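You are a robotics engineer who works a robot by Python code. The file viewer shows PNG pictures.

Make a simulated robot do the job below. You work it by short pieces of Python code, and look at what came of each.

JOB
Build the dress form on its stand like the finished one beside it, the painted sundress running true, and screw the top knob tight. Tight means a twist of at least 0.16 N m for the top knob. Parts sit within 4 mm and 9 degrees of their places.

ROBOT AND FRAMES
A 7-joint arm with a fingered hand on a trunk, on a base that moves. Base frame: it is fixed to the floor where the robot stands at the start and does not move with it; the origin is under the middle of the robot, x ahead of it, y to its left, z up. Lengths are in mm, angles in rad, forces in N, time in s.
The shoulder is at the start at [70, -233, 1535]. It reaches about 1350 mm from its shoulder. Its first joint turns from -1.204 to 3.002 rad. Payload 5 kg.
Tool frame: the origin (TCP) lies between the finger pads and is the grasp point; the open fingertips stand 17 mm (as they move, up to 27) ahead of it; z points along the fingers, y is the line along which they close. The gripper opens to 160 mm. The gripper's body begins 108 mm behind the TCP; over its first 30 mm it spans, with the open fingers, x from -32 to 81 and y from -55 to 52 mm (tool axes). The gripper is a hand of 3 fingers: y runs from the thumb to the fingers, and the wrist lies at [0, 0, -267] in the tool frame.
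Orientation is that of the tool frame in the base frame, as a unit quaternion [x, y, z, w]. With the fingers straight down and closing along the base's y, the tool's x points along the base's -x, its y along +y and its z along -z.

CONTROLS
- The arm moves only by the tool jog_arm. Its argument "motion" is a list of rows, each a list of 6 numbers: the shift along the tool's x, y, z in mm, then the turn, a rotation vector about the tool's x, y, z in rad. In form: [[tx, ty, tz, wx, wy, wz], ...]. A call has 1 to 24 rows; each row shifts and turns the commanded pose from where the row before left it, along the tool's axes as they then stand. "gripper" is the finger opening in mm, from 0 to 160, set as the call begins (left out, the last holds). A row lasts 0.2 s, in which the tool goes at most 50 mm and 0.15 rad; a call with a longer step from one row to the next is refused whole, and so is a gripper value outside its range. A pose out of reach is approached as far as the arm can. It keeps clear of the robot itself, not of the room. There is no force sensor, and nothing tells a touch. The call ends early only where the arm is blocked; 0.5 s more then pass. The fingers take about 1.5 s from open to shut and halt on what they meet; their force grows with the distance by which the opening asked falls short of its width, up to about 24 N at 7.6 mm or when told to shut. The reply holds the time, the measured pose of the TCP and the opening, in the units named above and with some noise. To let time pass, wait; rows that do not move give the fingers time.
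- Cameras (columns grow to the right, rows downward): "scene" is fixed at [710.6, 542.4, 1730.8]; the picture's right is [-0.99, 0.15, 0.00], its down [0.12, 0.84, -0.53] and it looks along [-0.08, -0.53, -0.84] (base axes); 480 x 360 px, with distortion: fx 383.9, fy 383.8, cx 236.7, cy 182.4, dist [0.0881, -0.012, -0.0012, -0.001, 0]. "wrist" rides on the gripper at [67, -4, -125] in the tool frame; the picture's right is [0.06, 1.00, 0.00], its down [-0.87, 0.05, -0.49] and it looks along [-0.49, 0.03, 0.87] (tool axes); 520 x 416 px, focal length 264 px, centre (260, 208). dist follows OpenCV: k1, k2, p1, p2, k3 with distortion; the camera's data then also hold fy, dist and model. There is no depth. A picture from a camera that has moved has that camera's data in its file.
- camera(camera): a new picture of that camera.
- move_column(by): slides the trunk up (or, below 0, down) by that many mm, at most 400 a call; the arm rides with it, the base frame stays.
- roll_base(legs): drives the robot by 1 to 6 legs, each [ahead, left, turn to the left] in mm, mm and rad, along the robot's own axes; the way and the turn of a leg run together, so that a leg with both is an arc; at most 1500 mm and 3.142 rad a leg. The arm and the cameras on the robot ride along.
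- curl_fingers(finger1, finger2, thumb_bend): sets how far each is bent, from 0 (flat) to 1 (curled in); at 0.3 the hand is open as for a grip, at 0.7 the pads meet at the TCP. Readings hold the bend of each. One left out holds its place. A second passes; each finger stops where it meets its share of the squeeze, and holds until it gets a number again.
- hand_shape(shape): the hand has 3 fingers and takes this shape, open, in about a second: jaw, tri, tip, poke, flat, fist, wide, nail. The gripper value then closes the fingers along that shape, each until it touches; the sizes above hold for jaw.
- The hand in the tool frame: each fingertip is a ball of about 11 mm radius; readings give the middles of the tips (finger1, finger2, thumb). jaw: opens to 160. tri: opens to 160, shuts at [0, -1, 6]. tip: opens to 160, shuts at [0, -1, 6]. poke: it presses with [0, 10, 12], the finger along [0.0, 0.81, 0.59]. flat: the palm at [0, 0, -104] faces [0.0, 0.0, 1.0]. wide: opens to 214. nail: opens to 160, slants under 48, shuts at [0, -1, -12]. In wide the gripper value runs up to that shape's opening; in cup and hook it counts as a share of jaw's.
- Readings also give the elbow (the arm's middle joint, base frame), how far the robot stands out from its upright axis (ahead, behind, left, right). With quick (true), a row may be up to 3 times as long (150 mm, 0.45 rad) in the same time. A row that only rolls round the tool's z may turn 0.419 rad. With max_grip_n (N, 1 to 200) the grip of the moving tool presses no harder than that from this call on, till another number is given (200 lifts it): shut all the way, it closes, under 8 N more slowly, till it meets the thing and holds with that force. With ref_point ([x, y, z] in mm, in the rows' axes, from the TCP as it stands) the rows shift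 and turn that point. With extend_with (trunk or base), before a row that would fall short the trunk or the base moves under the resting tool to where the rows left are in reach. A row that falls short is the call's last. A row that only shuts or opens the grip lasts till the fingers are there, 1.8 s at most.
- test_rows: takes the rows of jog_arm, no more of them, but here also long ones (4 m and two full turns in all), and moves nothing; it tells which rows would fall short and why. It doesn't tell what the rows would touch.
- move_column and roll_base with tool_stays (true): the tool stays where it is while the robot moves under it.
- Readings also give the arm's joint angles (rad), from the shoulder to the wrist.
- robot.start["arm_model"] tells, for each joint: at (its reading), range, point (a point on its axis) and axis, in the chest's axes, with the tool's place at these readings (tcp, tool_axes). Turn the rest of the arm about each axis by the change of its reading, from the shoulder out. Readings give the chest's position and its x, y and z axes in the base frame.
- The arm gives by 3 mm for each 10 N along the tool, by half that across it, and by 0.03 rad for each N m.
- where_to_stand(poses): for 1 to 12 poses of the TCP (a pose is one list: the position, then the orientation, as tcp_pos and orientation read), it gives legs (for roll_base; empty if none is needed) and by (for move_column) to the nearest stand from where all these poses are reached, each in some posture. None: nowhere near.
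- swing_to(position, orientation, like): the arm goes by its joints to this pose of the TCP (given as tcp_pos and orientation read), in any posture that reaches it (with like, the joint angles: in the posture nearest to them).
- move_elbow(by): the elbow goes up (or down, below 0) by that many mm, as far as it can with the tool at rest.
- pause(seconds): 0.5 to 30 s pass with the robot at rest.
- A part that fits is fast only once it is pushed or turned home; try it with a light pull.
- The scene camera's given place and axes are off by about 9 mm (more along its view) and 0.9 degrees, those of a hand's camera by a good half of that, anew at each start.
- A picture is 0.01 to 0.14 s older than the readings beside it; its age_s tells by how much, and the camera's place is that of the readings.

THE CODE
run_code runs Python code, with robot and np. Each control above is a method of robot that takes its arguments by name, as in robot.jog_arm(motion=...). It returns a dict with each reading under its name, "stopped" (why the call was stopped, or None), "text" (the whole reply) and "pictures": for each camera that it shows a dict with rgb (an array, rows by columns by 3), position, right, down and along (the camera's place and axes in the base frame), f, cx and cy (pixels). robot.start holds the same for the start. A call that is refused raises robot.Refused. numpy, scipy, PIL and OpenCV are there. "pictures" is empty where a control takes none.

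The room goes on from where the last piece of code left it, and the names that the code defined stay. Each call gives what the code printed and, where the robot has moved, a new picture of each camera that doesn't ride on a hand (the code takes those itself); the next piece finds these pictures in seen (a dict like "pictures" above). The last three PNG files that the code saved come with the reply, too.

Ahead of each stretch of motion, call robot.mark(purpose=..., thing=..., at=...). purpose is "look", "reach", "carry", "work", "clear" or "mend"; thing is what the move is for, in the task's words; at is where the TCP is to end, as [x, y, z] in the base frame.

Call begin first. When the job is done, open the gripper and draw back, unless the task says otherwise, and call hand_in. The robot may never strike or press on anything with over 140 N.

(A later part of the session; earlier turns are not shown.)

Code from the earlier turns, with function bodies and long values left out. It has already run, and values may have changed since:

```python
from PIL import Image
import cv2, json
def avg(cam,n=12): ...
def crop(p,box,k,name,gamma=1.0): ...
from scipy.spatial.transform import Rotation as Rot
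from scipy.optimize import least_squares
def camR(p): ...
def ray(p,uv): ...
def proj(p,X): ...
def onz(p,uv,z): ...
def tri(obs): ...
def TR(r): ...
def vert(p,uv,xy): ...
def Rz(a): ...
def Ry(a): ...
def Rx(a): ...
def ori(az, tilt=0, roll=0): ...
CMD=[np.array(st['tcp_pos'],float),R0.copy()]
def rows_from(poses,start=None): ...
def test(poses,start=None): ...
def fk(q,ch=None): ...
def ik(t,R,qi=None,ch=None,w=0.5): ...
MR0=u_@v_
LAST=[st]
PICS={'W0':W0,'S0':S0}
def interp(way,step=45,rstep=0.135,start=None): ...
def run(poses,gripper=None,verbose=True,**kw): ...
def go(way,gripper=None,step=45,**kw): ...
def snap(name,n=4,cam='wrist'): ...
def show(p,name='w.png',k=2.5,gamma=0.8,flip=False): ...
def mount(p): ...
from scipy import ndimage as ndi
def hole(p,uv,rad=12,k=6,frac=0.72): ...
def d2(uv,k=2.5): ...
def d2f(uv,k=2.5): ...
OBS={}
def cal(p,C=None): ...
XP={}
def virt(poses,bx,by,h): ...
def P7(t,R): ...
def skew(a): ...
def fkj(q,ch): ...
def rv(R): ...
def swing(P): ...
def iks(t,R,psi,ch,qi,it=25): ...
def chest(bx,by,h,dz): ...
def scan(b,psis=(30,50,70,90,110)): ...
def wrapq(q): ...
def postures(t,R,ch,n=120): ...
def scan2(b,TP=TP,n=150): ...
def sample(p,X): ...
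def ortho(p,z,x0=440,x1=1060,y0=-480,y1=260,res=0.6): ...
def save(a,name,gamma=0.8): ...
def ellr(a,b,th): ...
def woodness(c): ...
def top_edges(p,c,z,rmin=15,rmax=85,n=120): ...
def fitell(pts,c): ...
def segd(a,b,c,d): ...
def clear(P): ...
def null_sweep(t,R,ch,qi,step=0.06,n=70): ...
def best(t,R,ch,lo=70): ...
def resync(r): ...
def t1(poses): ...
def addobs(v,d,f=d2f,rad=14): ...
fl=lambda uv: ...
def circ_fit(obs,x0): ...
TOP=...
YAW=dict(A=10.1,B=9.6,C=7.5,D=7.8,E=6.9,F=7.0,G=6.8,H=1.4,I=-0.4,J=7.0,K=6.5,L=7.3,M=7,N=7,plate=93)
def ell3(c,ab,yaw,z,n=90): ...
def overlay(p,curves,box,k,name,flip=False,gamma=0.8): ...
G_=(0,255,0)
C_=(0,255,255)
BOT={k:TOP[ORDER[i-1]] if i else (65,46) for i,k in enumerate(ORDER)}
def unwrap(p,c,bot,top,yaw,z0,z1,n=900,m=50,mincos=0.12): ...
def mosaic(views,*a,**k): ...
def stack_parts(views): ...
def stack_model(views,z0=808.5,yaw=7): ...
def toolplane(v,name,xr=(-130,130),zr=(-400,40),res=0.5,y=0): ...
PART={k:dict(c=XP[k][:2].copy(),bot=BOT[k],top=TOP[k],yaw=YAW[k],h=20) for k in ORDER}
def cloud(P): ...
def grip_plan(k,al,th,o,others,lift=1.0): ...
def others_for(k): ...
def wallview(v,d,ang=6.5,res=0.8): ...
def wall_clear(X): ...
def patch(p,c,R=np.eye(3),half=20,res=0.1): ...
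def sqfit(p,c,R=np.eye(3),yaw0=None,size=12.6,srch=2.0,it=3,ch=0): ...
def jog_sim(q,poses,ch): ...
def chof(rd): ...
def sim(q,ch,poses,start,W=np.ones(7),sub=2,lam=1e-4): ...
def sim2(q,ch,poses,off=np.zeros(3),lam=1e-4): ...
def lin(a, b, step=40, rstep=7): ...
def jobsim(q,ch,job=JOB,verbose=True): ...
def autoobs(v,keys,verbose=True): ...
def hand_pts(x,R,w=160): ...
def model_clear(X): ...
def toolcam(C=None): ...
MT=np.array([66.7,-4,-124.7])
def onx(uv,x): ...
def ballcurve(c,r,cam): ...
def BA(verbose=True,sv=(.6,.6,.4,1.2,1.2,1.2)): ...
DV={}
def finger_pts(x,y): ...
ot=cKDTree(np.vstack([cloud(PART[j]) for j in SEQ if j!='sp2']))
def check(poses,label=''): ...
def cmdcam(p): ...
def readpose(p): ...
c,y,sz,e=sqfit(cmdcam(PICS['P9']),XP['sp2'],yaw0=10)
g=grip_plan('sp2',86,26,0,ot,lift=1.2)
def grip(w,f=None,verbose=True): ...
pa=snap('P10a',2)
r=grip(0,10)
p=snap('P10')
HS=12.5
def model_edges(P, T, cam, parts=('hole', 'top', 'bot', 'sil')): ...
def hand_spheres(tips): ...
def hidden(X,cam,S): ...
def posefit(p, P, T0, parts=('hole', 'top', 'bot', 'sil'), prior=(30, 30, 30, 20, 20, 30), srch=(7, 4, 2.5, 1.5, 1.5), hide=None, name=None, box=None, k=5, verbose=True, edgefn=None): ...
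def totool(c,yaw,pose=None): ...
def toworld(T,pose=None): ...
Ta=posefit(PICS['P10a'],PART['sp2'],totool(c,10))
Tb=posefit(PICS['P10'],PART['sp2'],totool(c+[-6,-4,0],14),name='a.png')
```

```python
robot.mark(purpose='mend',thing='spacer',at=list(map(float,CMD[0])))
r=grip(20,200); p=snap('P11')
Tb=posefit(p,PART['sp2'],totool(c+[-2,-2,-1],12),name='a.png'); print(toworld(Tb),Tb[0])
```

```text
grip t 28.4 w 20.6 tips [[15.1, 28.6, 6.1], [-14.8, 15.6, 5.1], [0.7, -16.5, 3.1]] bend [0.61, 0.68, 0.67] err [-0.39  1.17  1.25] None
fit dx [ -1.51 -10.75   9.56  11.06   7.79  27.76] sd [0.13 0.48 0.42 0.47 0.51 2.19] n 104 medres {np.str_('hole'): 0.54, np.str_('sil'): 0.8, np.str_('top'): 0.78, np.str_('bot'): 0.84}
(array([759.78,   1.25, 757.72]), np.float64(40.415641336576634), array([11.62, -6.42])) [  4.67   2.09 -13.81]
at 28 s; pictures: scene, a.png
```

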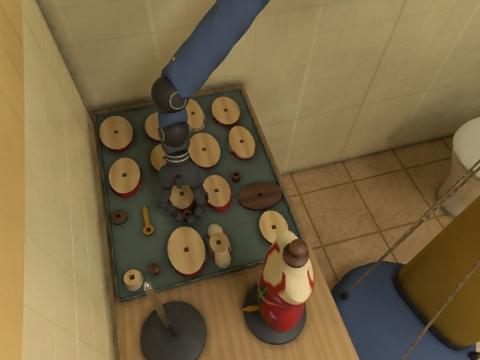

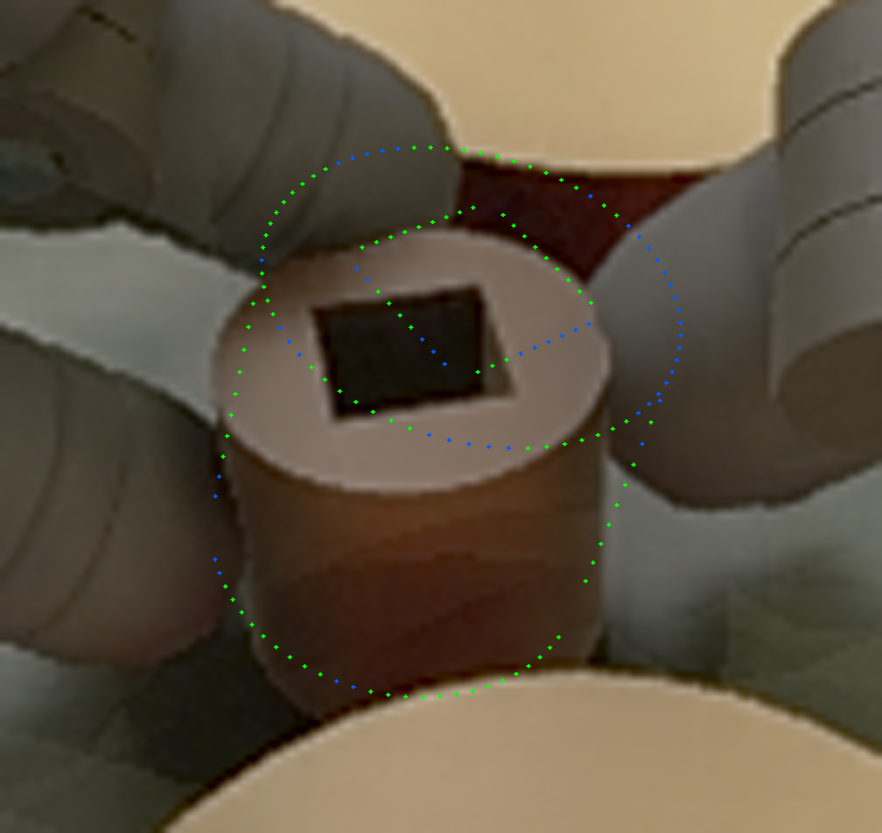

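```python
for k in('P7','P8','P9','P10a','P10','P11'): print(k,PICS[k]['read']['width'],PICS[k]['read']['fingertips'],PICS[k]['read']['bend'],readpose(PICS[k])[0]-PICS[k]['cmd'][0])
# how did the view of fixed things shift on closing?
a=PICS['P10a']['rgb'].mean(-1).astype(np.float32); b=PICS['P10']['rgb'].mean(-1).astype(np.float32); b2=PICS['P11']['rgb'].mean(-1).astype(np.float32)
for (x0,y0,x1,y1) in[(150,20,370,120),(215,240,300,290)]:
    for bb in(b,b2): print(cv2.phaseCorrelate(a[y0:y1,x0:x1],bb[y0:y1,x0:x1]))
show(PICS['P10a'],'a.png',flip=True,gamma=0.6)
for v in('P9','P10a'):
    cv=[]
    for k in 'LI': cv+=[(ell3(XP[k],TOP[k],YAW[k],XP[k][2]),G_),(ell3(XP[k],BOT[k],YAW[k],XP[k][2]-20),C_)]
    overlay(cmdcam(PICS[v]),cv,(100,120,420,416),4,v+'.png',True,0.6)
```

```text
P7 76.2 [[14.6, 42.1, 5.5], [-15.2, 41.9, 5.5], [-0.4, -56.3, 4.5]] [0.54, 0.54, 0.48] [-0.14 -0.53  0.88]
P8 42.8 [[15.7, 31.5, 5.7], [-14.7, 31.7, 5.6], [0.0, -33.2, 4.2]] [0.59, 0.59, 0.59] [-0.26 -0.23 -0.  ]
P9 42.5 [[15.7, 31.5, 5.7], [-14.7, 31.7, 5.6], [0.2, -34.4, 4.6]] [0.59, 0.59, 0.59] [-0.11 -0.25 -1.52]
P10a 43.2 [[15.1, 31.2, 6.1], [-14.7, 31.7, 5.6], [0.2, -34.4, 4.6]] [0.6, 0.59, 0.59] [1.09 1.37 1.93]
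P10 22.7 [[15.1, 28.6, 6.1], [-14.8, 15.6, 5.1], [0.7, -16.5, 3.1]] [0.61, 0.68, 0.66] [-0.6   0.38  2.17]
P11 20.6 [[15.1, 28.6, 6.1], [-14.8, 15.6, 5.1], [0.7, -16.5, 3.1]] [0.61, 0.68, 0.67] [-0.6   0.26  2.53]
((-1.2961557739820222, 0.2212677423290117), 0.9718502007378472)
((-1.3242637073868053, 0.056219889616848207), 1.0296760847303603)
((-0.20296373445098936, 0.6341398049907809), 0.9500088534884983)
((-0.35567478004251285, 0.35063771677839384), 0.8985073204040528)
at 28 s; pictures: a.png, P9.png, P10a.png
```

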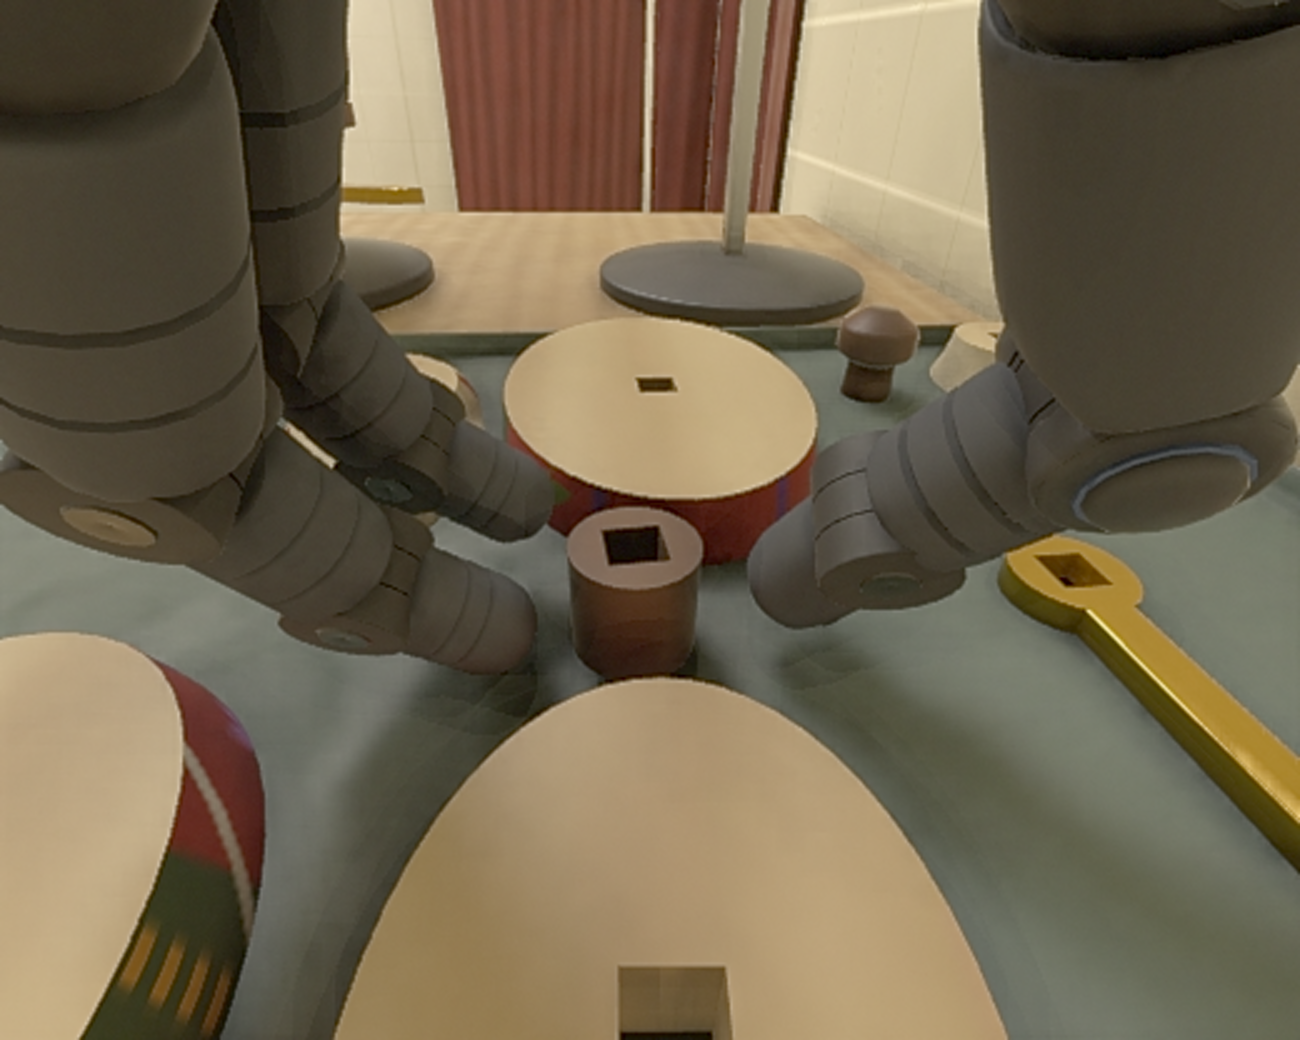

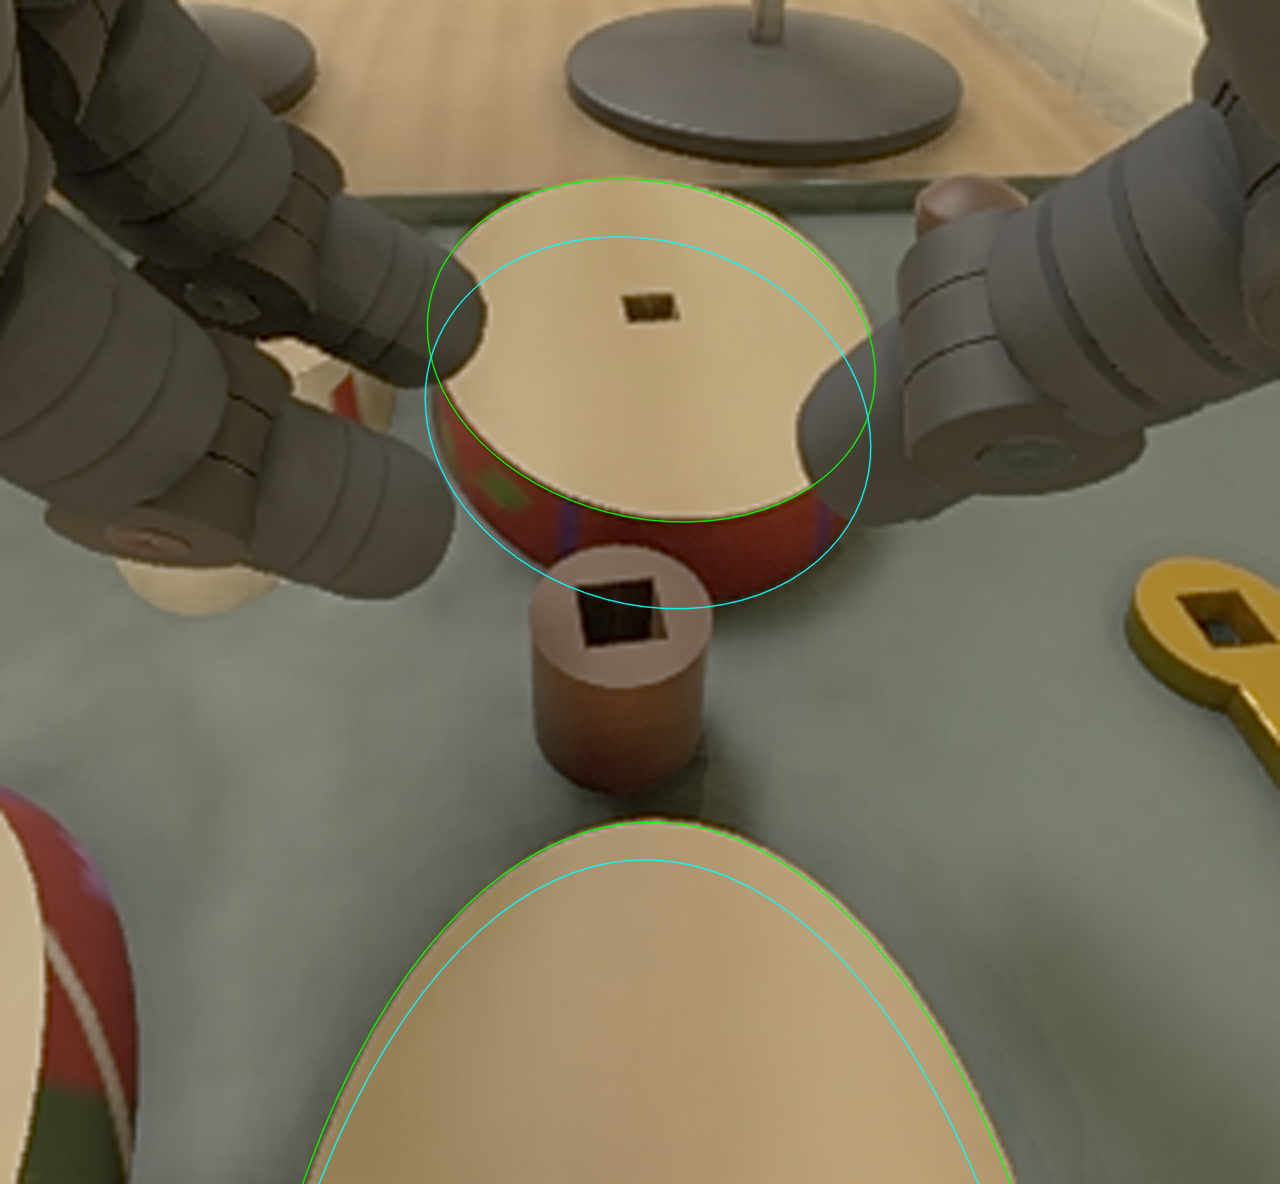

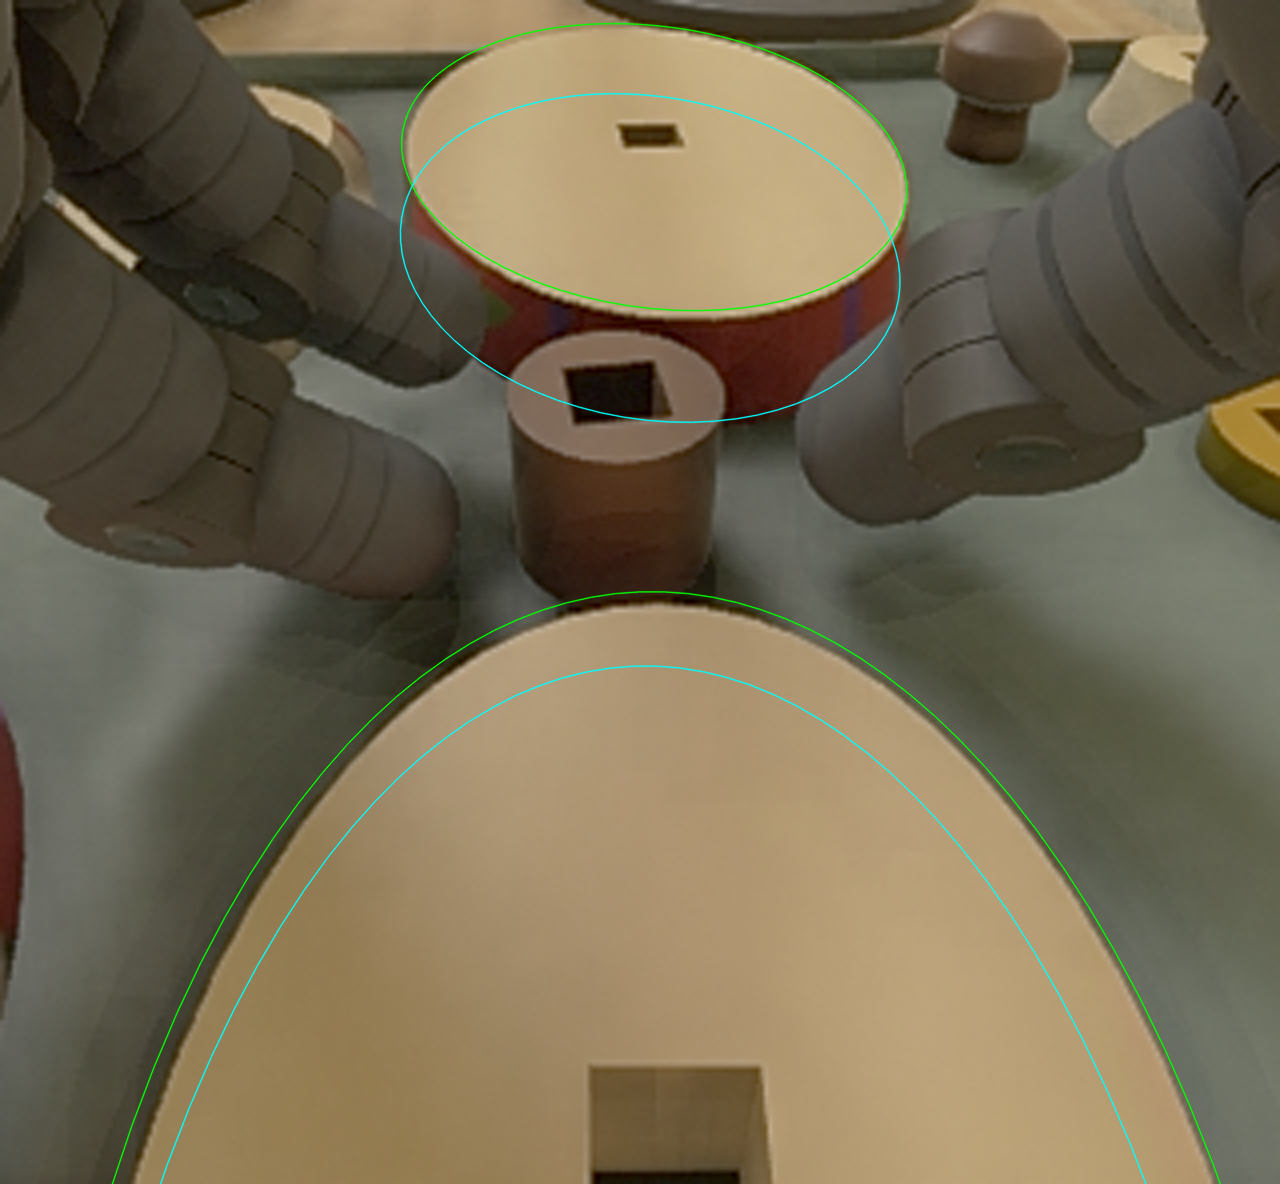

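```python
TIPR=14.3
PART['sp2']['c']=np.array([756.3,7.6])
g=grip_plan('sp2',86,26,0,ot,lift=TIPR-11+0.9); print(g['t'],g['cl'])
robot.mark(purpose='mend',thing='spacer',at=list(map(float,g['t'])))
r=run([(CMD[0]+[0,0,3],CMD[1]),(CMD[0]+[0,0,3.2],CMD[1]),(g['t'],g['R'])],gripper=38)
pa=snap('P12a',2); print(r['fingertips'])
Ta=posefit(pa,PART['sp2'],totool([756.3,7.6,749],12),name='a.png'); print(toworld(Ta),Ta[0])
```

```text
[757.86   4.85 750.35] [ 9.63 17.64 13.72]
t 29.5 tcp [757.9   4.8 750.9] err [ 0.04 -0.05  0.55] rot [ 0.01  0.1  -0.05] w 42.0 q [0.328, 1.192, -0.918, 1.491, -0.763, 0.079, -1.084] elbow [436.5, -326.4, 1320.7] None
[[14.2, 38.3, 6.6], [-15.3, 28.2, 5.6], [-0.7, -29.6, 4.5]]
fit dx [ 0.34 -1.33  0.27  1.15 -0.03 -3.68] sd [0.08 0.32 0.25 0.27 0.27 1.05] n 136 medres {np.str_('hole'): 0.3, np.str_('sil'): 0.31, np.str_('top'): 0.1, np.str_('bot'): 0.4}
(array([756.91,   6.37, 749.27]), np.float64(8.320792429492272), array([ 0.17, -1.14])) [-0.82  1.05  1.6 ]
at 30 s; pictures: scene, a.png
```

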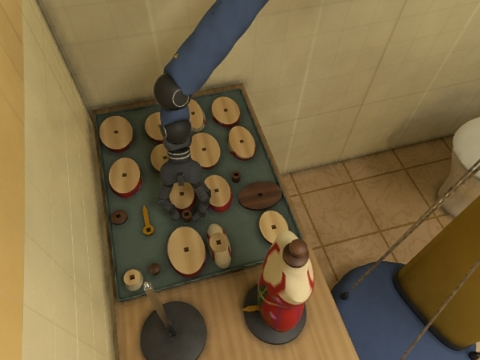

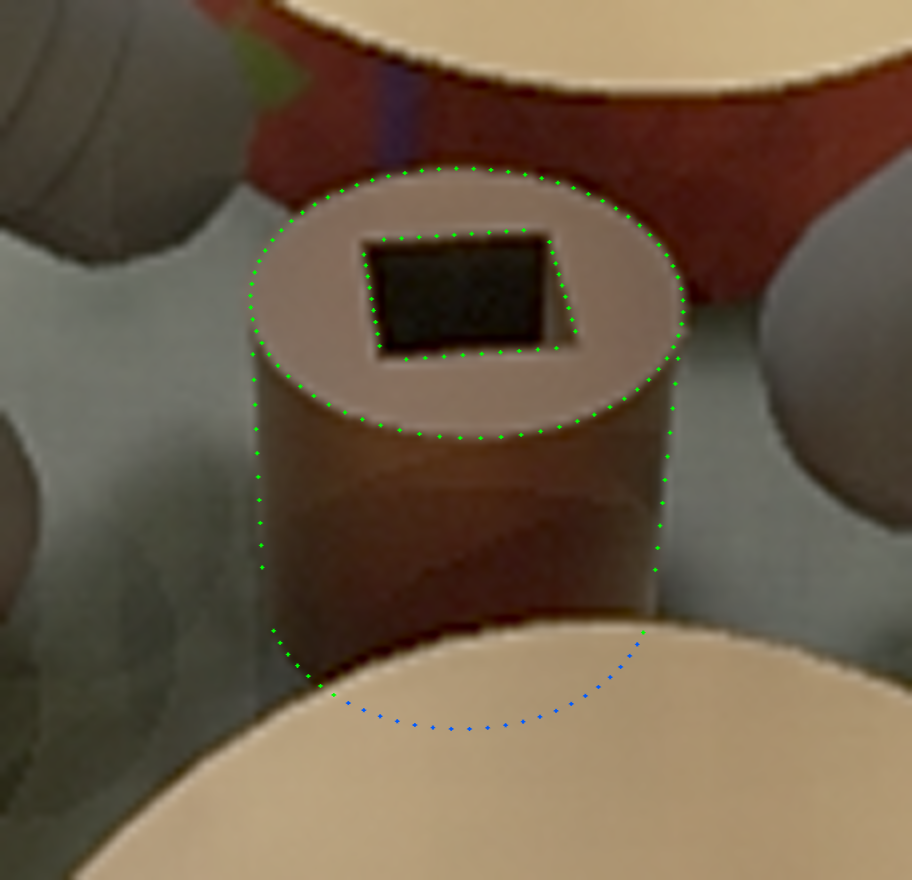

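```python
r=grip(0,10); p=snap('P12')
Tb=posefit(p,PART['sp2'],Ta,srch=(9,6,4,2.5,1.5,1.5),name='a.png'); print(toworld(Tb),Tb[0])
```

```text
grip t 30.8 w 20.0 tips [[15.6, 22.7, 6.3], [-14.7, 20.3, 6.7], [0.3, -21.9, 4.8]] bend [0.64, 0.65, 0.65] err [0.04 0.05 0.85] None
fit dx [-1.32 -0.72  0.33 -0.22 -0.16  0.56] sd [0.07 0.35 0.29 0.28 0.31 1.09] n 113 medres {np.str_('hole'): 0.3, np.str_('sil'): 0.25, np.str_('top'): 0.18, np.str_('bot'): 0.46}
(array([755.71,   5.45, 749.59]), np.float64(8.877823156736502), array([-0.02, -0.94])) [-0.07  2.19  0.88]
at 31 s; pictures: scene, a.png
```

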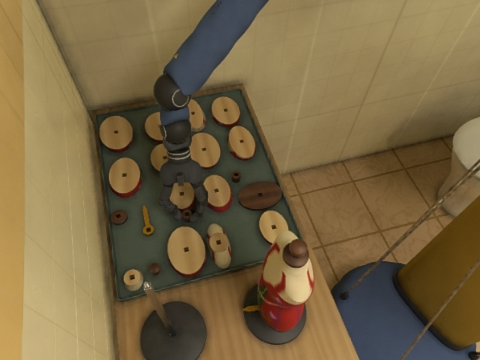

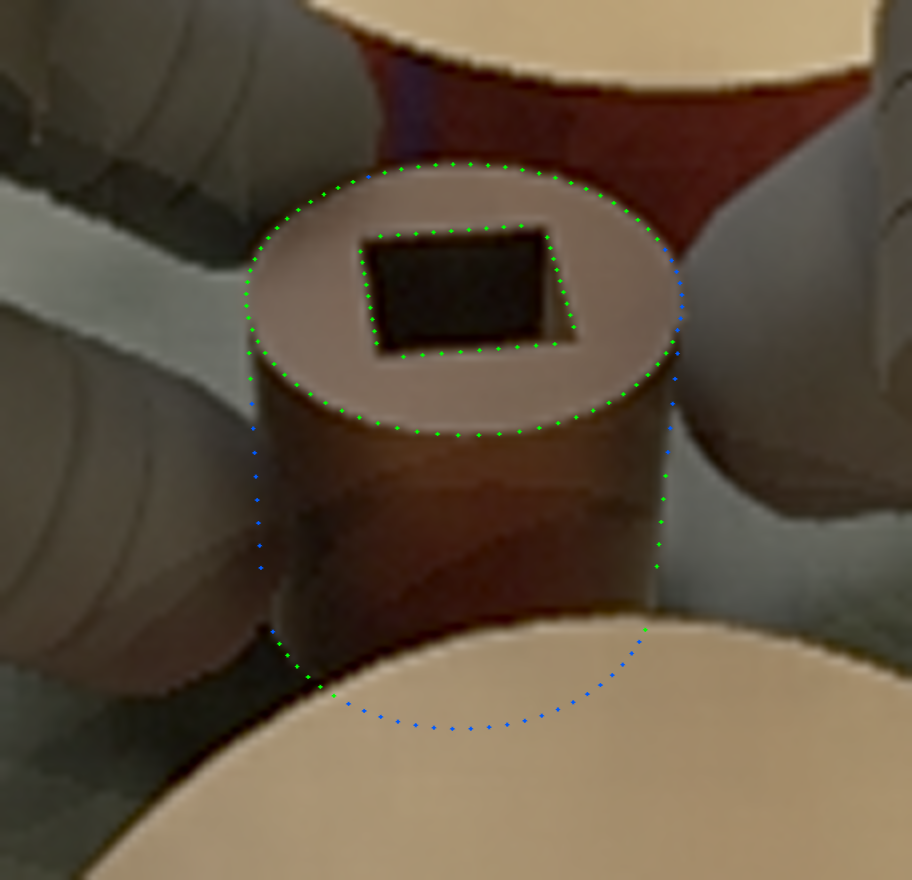

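```python
HELD=Tb
def smooth(way,step=45,rstep=7.5,rad=50):
    # way: list of (xyz,az,tilt); corners are rounded
    P=np.array([np.r_[w[0],w[1],w[2]] for w in way],float); pts=[P[0]]
    for i in range(1,len(P)-1):
        r=way[i][3] if len(way[i])>3 else rad
        la=np.linalg.norm(P[i,:3]-P[i-1,:3]); lb=np.linalg.norm(P[i+1,:3]-P[i,:3])
        a=P[i]+(P[i-1]-P[i])*min(.5,r/max(la,1e-6)); b=P[i]+(P[i+1]-P[i])*min(.5,r/max(lb,1e-6))
        for s in np.linspace(0,1,9): pts.append((1-s)**2*a+2*s*(1-s)*P[i]+s*s*b)
    pts.append(P[-1]); pts=np.array(pts); d=np.diff(pts,axis=0)
    L=np.r_[0,np.cumsum(np.maximum(np.linalg.norm(d[:,:3],axis=1)/step,np.hypot(d[:,3],d[:,4])/rstep)+1e-9)]
    n=int(np.ceil(L[-1]+1)); u=np.r_[0.5,1.5+np.arange(n-3),n-1.5,n-1] if n>=3 else np.arange(1,n+1)*(n-1)/n
    u=u/u[-1]*L[-1] if u[-1]>0 else np.array([L[-1]])
    out=np.stack([np.interp(u,L,pts[:,j]) for j in range(5)],1)
    return [(o[:3],ori(o[3],o[4])) for o in out]
ps=smooth([(CMD[0],86,26),(CMD[0]+[0,0,70],86,26,30),((800,200,1085),85,26)])
if check(ps):
    robot.mark(purpose='carry',thing='spacer',at=[800,200,1085])
    r=run(ps); p=snap('P13',6); show(p,'a.png',flip=True)
    T=posefit(p,PART['sp2'],HELD,name='b.png'); print(toworld(T),T[0])
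```

```text
n 10 err 0.0 arm clear [123. 282. 270.] hand-model 128 swing 83..108 marg [1.48 1.28 1.66 0.62 0.16 1.93 1.94] qend [ 0.75  1.16 -0.76  1.89 -1.3  -0.05 -0.54]
    every row is in reach
t 33.5 tcp [ 800.2  199.4 1084. ] err [ 0.2 -0.6 -1. ] rot [-0.15  0.01 -0.07] w 20.9 q [0.75, 1.162, -0.773, 1.899, -1.29, -0.059, -0.534] elbow [518.5, -286.1, 1375.0] None
fit dx [-1.1   0.13  0.14  1.66 -2.61 -0.88] sd [0.05 0.19 0.18 0.18 0.22 0.95] n 125 medres {np.str_('hole'): 0.21, np.str_('sil'): 0.15, np.str_('top'): 0.13, np.str_('bot'): 0.07}
(array([ 796.75,  200.61, 1084.37]), np.float64(6.9191389495994695), array([-2.41, -2.92])) [-0.02  3.29  0.71]
at 33 s; pictures: scene, a.png, b.png
```

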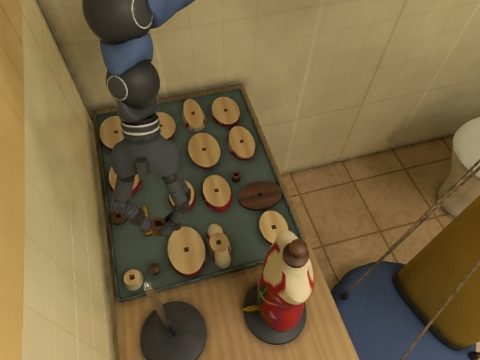

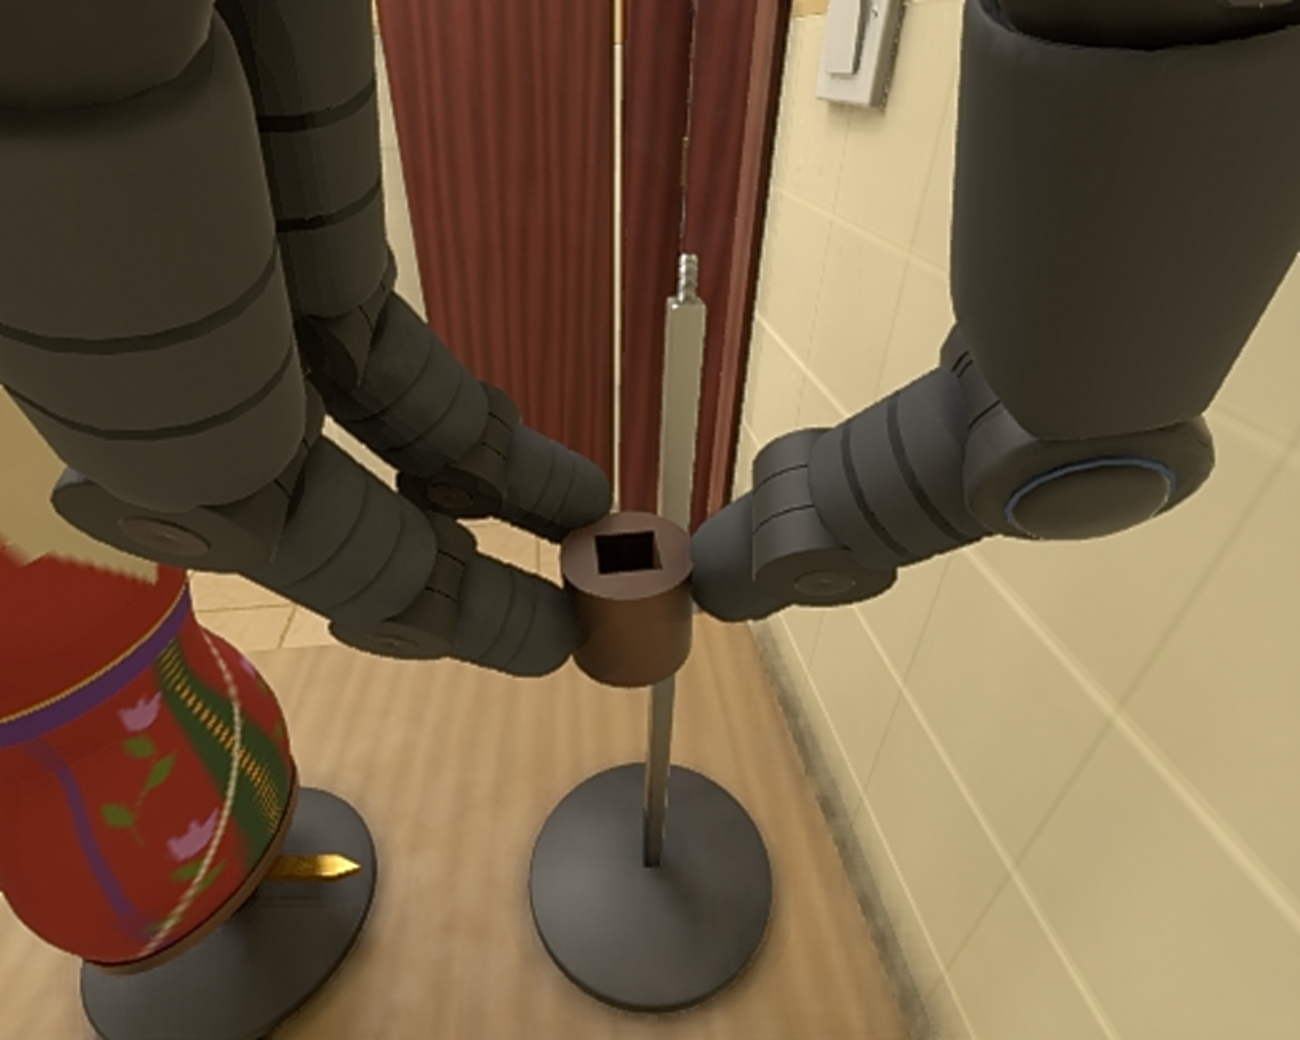

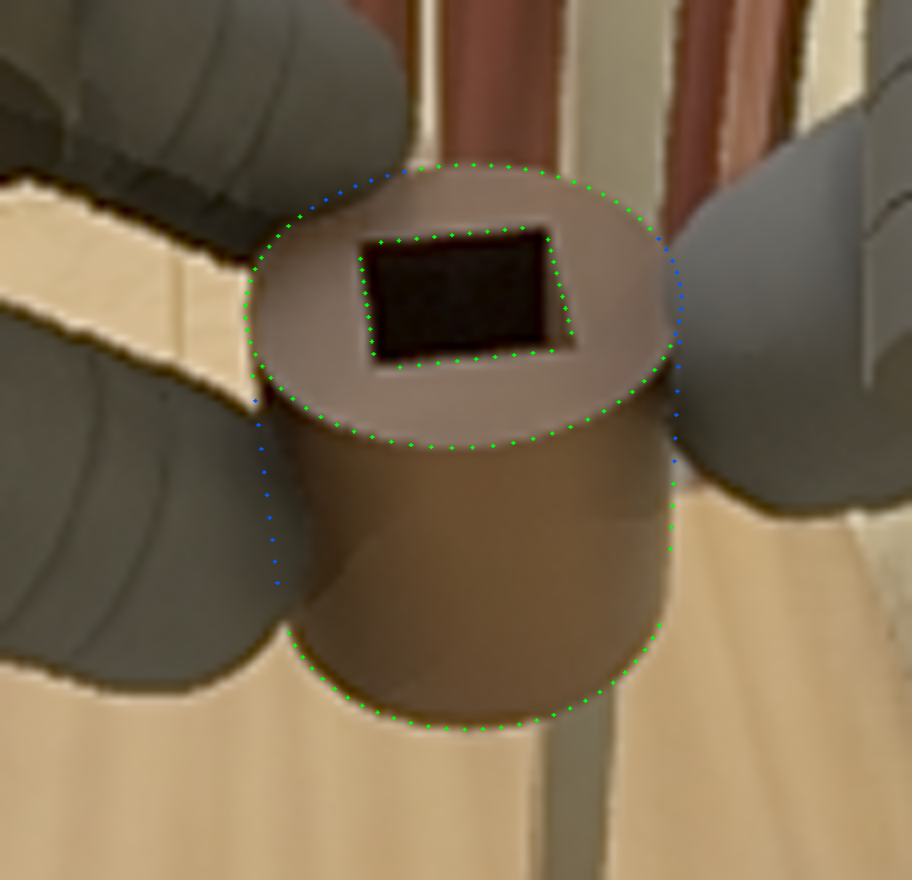

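```python
HELD=T
def rodcurves(x):
    cx,cy,zs,yaw,w,tx,ty=x; out=[]
    ax=lambda z:np.array([cx+np.radians(tx)*(z-zs),cy+np.radians(ty)*(z-zs),z])
    C=[Rz(yaw)@np.array([a*w/2,b*w/2,0]) for a,b in((1,1),(-1,1),(-1,-1),(1,-1))]
    for c in C: out.append((np.array([ax(zs)+c,ax(740)+c]),G_))
    out.append((np.array([ax(zs)+c for c in C+C[:1]]),G_))
    out+=[(ell3(ax(zs+15),(3,3),0,zs+15),C_),(ell3(ax(zs),(3,3),0,zs),C_)]
    return out
RX=np.array([815.9,320.6,1098.5,7.5,12,0,0])
a=crop(PICS['P13']['rgb'][::-1,::-1],(255,95,295,140),18,None,0.7); b=overlay(cmdcam(PICS['P13']),rodcurves(RX),(255,95,295,140),18,None,True,0.7)
Image.fromarray(np.hstack([a,b])).save('a.png')
a=crop(PICS['P13']['rgb'][::-1,::-1],(242,310,282,355),18,None,0.6); b=overlay(cmdcam(PICS['P13']),rodcurves(RX),(242,310,282,355),18,None,True,0.6)
Image.fromarray(np.hstack([a,b])).save('b.png')
```

```text
at 33 s; pictures: a.png, b.png
```

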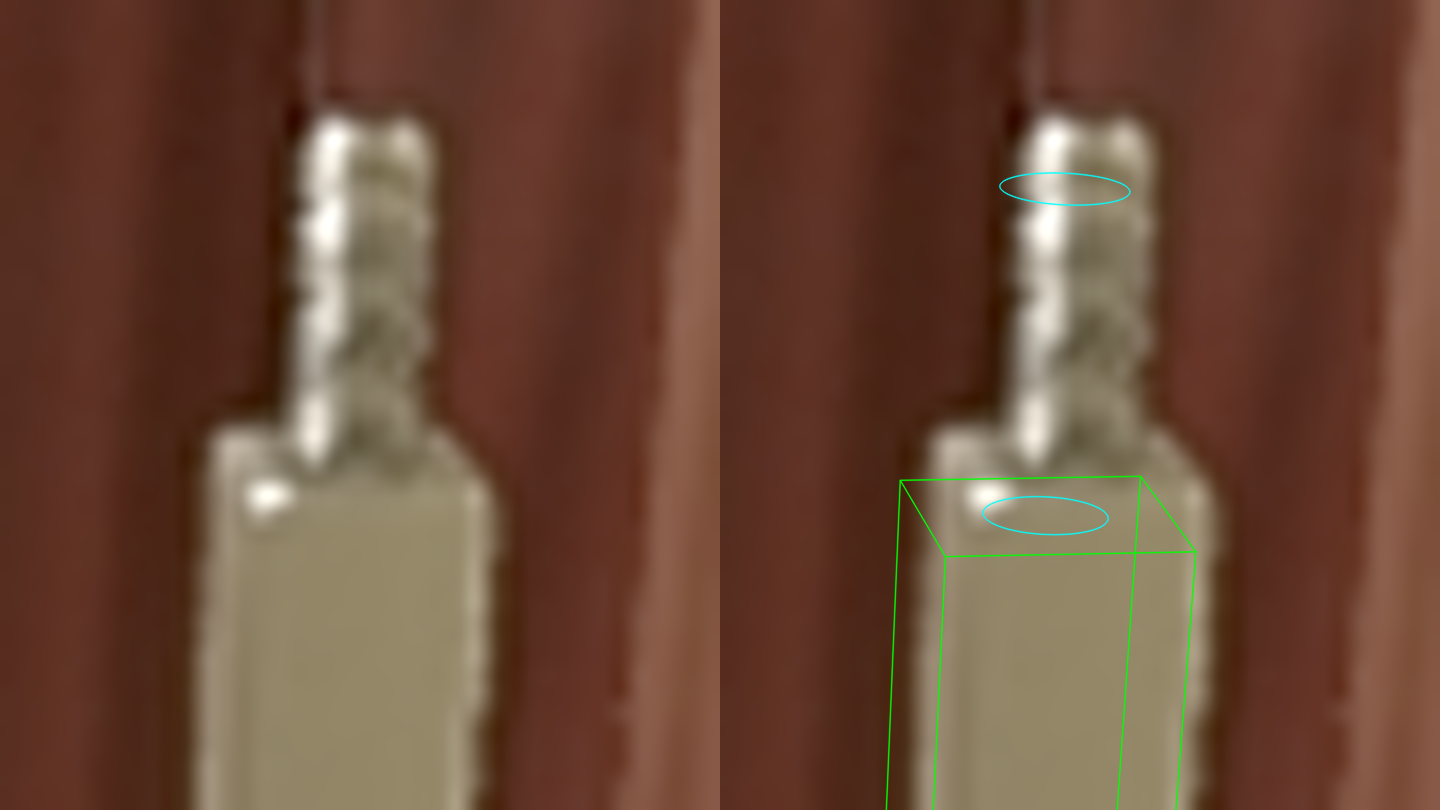

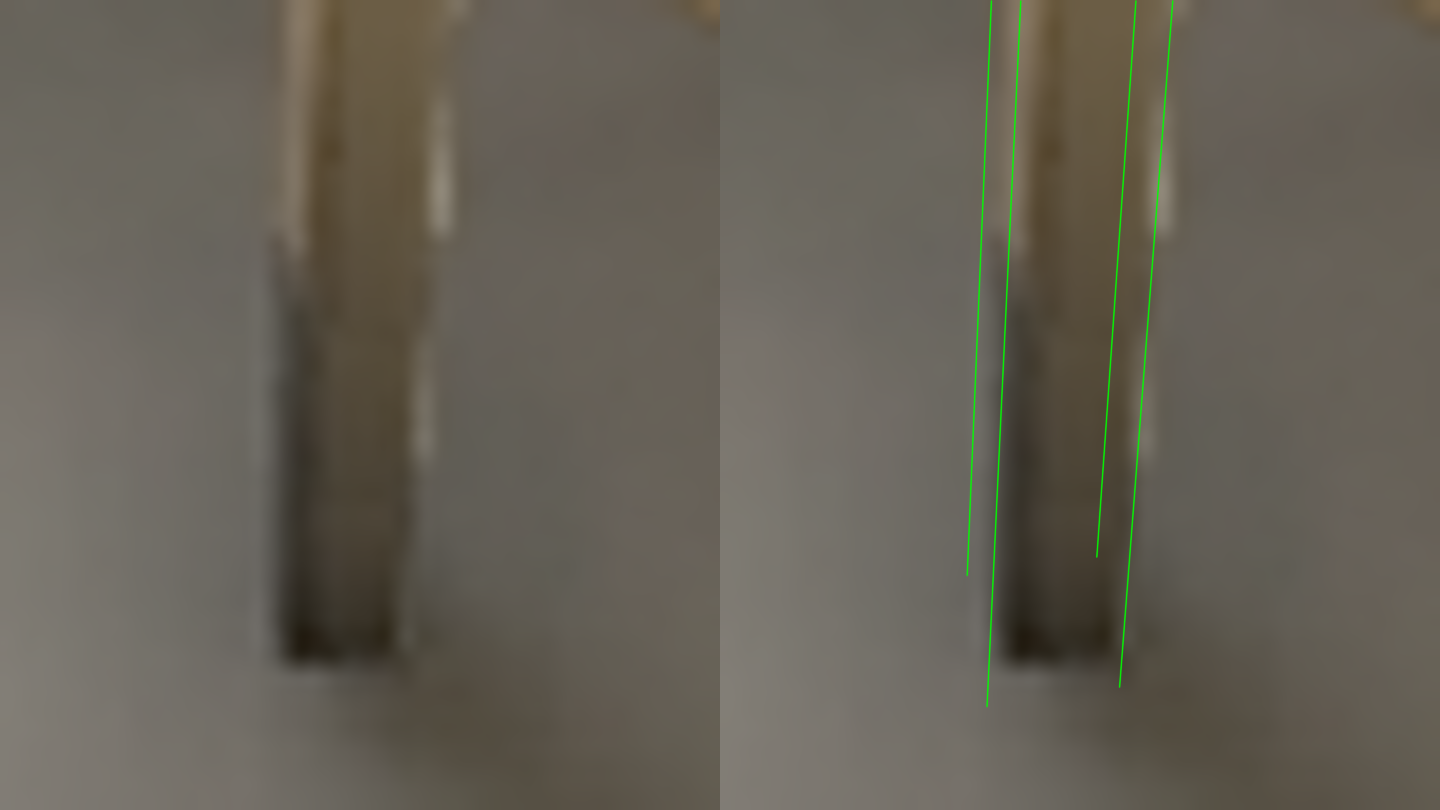

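```python
def pose_for(T,c,yaw,tilt=(0,0)):
    Q=Rot.from_rotvec(np.radians([-tilt[1],tilt[0],0])).as_matrix()@Rz(yaw); R=Q@T[1].T
    return np.array(c,float)-R@T[0],R
def via(pts,R1,step=40,rad=40,rstep=0.13):
    # rounded path from CMD through pts, turning evenly to R1
    ps=smooth([(CMD[0],0,0)]+[(p,0,0) for p in pts],step=step,rad=rad); v=rv(CMD[1].T@R1); n=len(ps)
    assert np.linalg.norm(v)/n<rstep+0.02
    return [(t,CMD[1]@Rot.from_rotvec(v*(i+1)/n).as_matrix()) for i,(t,R) in enumerate(ps)]
RODXY=np.array([816.9,323.]); RYAW=7.5; ZSH=1100.3; ZTIP=ZSH+15
tg,Rg=pose_for(HELD,[*RODXY,ZTIP+26+28],RYAW,(0,-0.5)); print(tg,Rg[:,2])
ps=via([(809,262,1165),tg],Rg)
if check(ps):
    robot.mark(purpose='carry',thing='spacer',at=list(map(float,tg)))
    r=run(ps); p=snap('P14',6); show(p,'a.png',flip=True)
    T=posefit(p,PART['sp2'],HELD); print(toworld(T),T[0])
    RX=np.array([*RODXY,ZSH,7.5,12,0,0]); bx=(225,255,285,335)
    a=crop(p['rgb'][::-1,::-1],bx,12,None,0.7); b=overlay(cmdcam(p),rodcurves(RX),bx,12,None,True,0.7)
    Image.fromarray(np.hstack([a,b])).save('b.png')
```

```text
[ 820.18  322.44 1169.82] [-0.    0.4  -0.92]
 n 5 err 0.0 arm clear [105. 295. 274.] hand-model 151 swing 79..82 marg [1.86 1.36 1.59 0.62 0.01 1.95 2.5 ] qend [ 1.11  0.96 -0.98  1.83 -1.46 -0.04 -0.32]
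    every row is in reach
t 35.6 tcp [ 820.2  325.6 1167.9] err [ 0.02  3.16 -1.92] rot [-0.11 -0.08 -0.01] w 20.9 q [1.121, 0.967, -0.995, 1.838, -1.447, -0.037, -0.316] elbow [618.6, -176.6, 1403.6] None
fit dx [-0.01  0.07 -0.07  0.45 -0.07  0.21] sd [0.05 0.19 0.19 0.18 0.21 0.99] n 124 medres {np.str_('hole'): 0.28, np.str_('sil'): 0.29, np.str_('top'): 0.13, np.str_('bot'): 0.06}
(array([ 816.88,  323.07, 1169.23]), np.float64(7.711141055900892), array([-0.01, -0.96])) [-0.05  3.32  0.8 ]
at 36 s; pictures: scene, a.png, b.png
```

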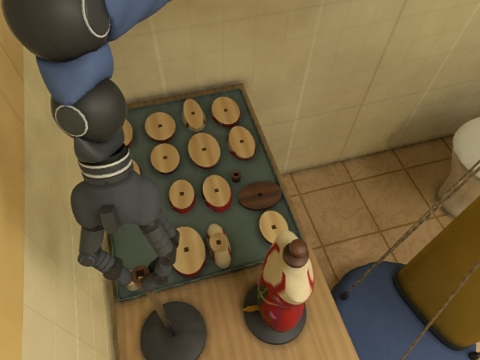

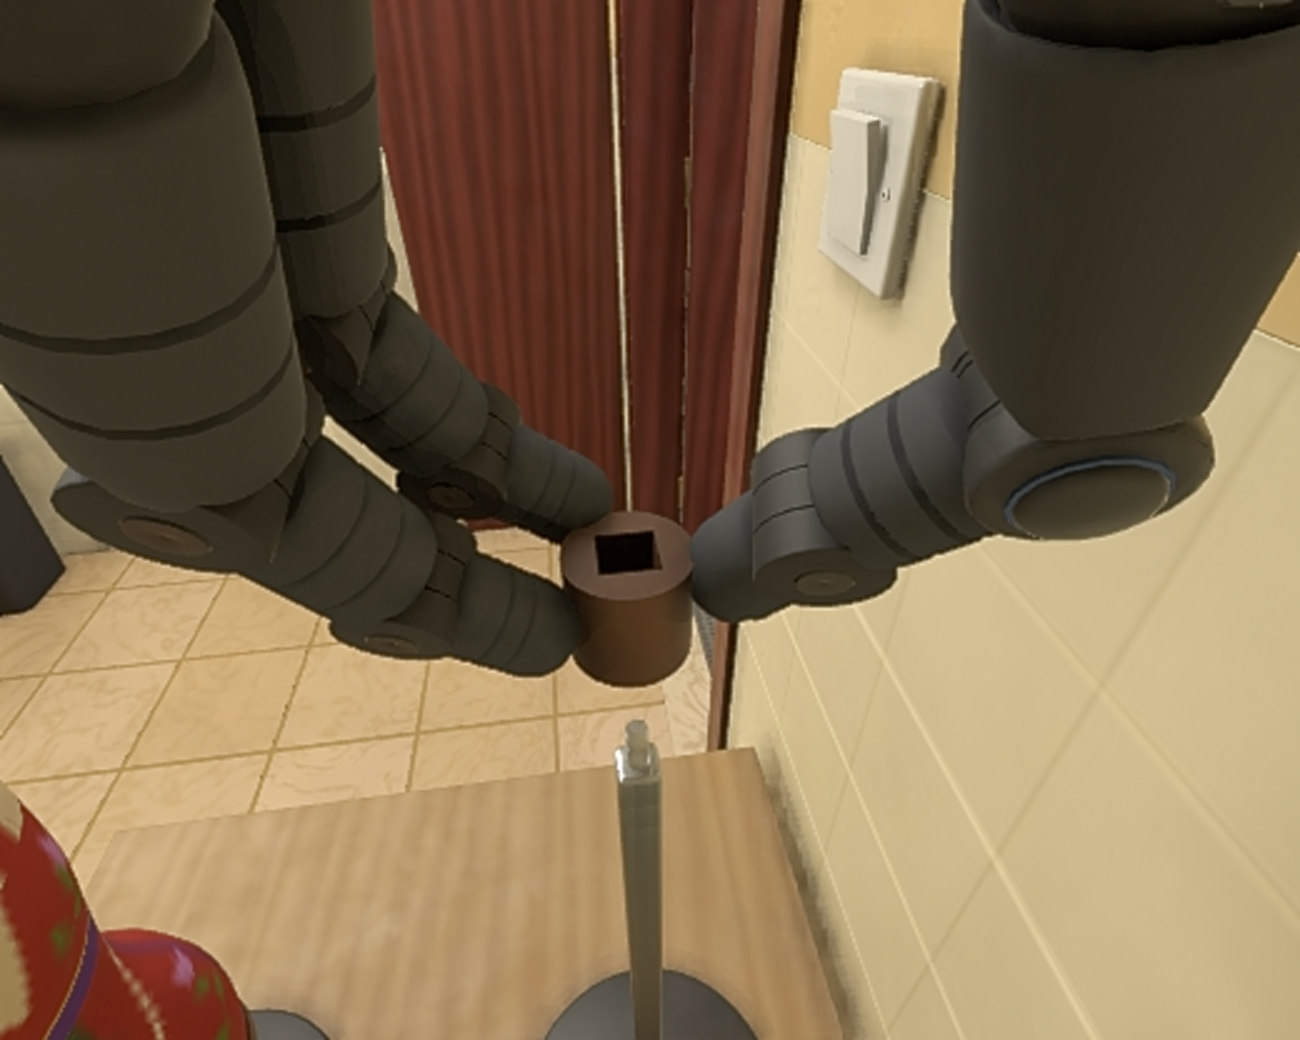

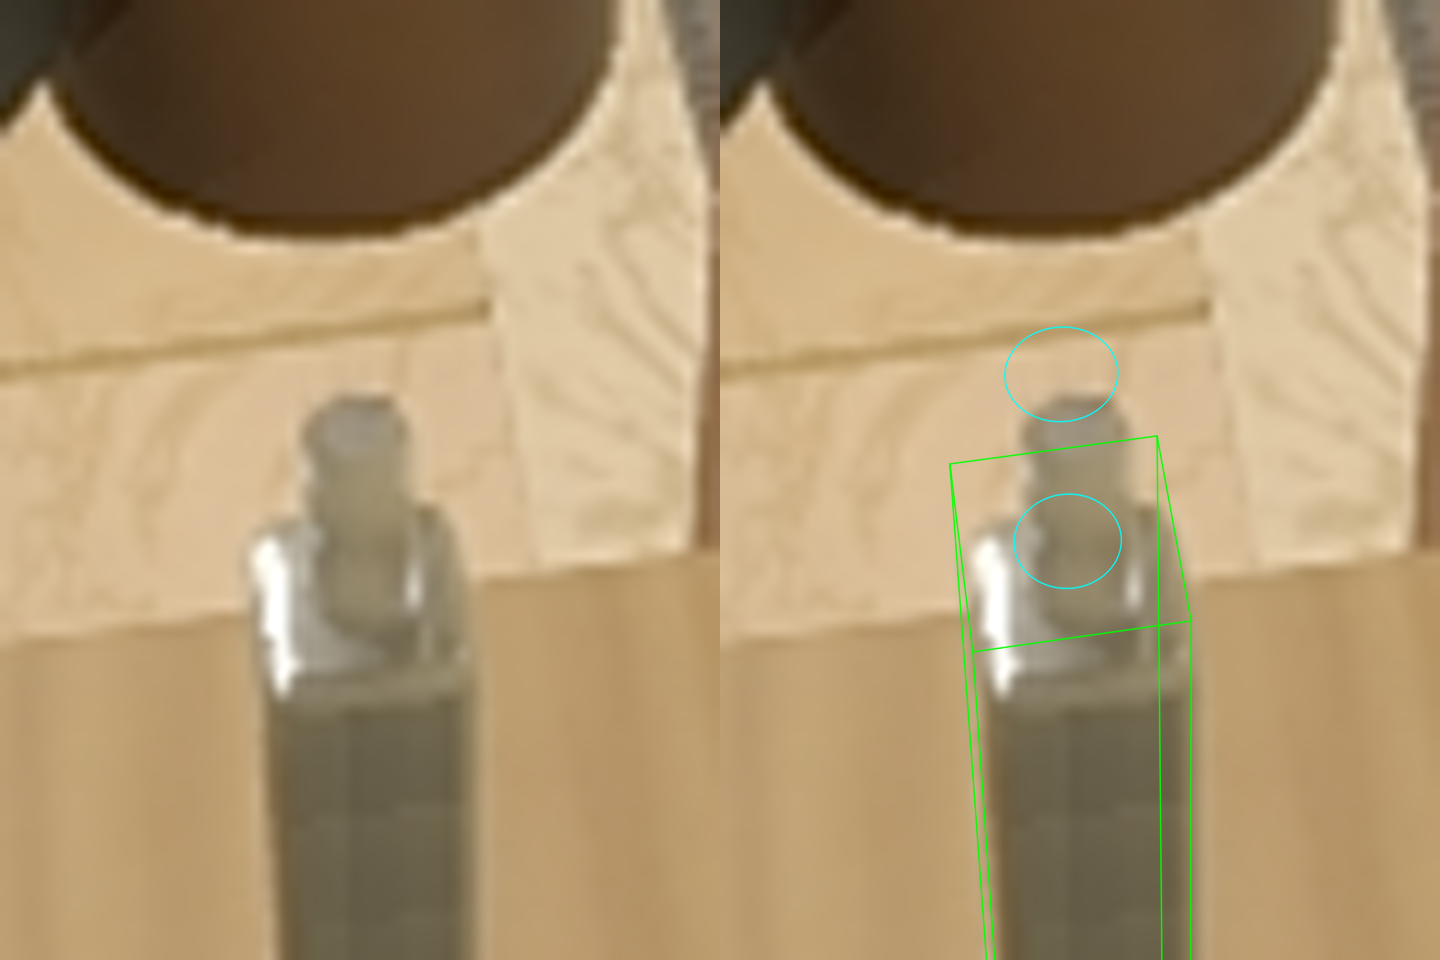

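```python
qn=np.array(LAST[0]['joint angles']); ch=chof(LAST[0]); x,R,P,J=fkj(qn,ch)
for o in sorted(null_sweep(x,R,ch,qn,0.08,25),key=lambda x:x[0])[::3]:
    if o[0]>70: print(round(o[0]),o[2],round(o[1],2),o[3][3].round())
```

```text
74 [ 1.01  0.92 -0.82  1.83 -1.55 -0.09 -0.33] -0.08 [ 615. -168. 1365.]
81 [ 1.12  0.97 -1.    1.84 -1.45 -0.04 -0.32] 0.02 [ 619. -182. 1404.]
85 [ 1.2   0.99 -1.11  1.85 -1.38 -0.   -0.3 ] 0.08 [ 621. -190. 1429.]
90 [ 1.32  1.02 -1.29  1.86 -1.29  0.04 -0.28] 0.17 [ 623. -197. 1465.]
95 [ 1.45  1.03 -1.47  1.87 -1.2   0.08 -0.26] 0.26 [ 625. -200. 1499.]
100 [ 1.57  1.03 -1.65  1.87 -1.12  0.11 -0.24] 0.35 [ 626. -200. 1534.]
105 [ 1.7   1.02 -1.82  1.88 -1.03  0.15 -0.21] 0.44 [ 627. -197. 1568.]
110 [ 1.82  1.   -2.    1.89 -0.93  0.18 -0.18] 0.53 [ 628. -191. 1603.]
116 [ 1.94  0.97 -2.17  1.9  -0.83  0.21 -0.15] 0.39 [ 628. -180. 1640.]
122 [ 2.05  0.92 -2.34  1.91 -0.72  0.24 -0.11] 0.22 [ 627. -164. 1679.]
at 36 s; pictures: none, as the robot has not moved
```

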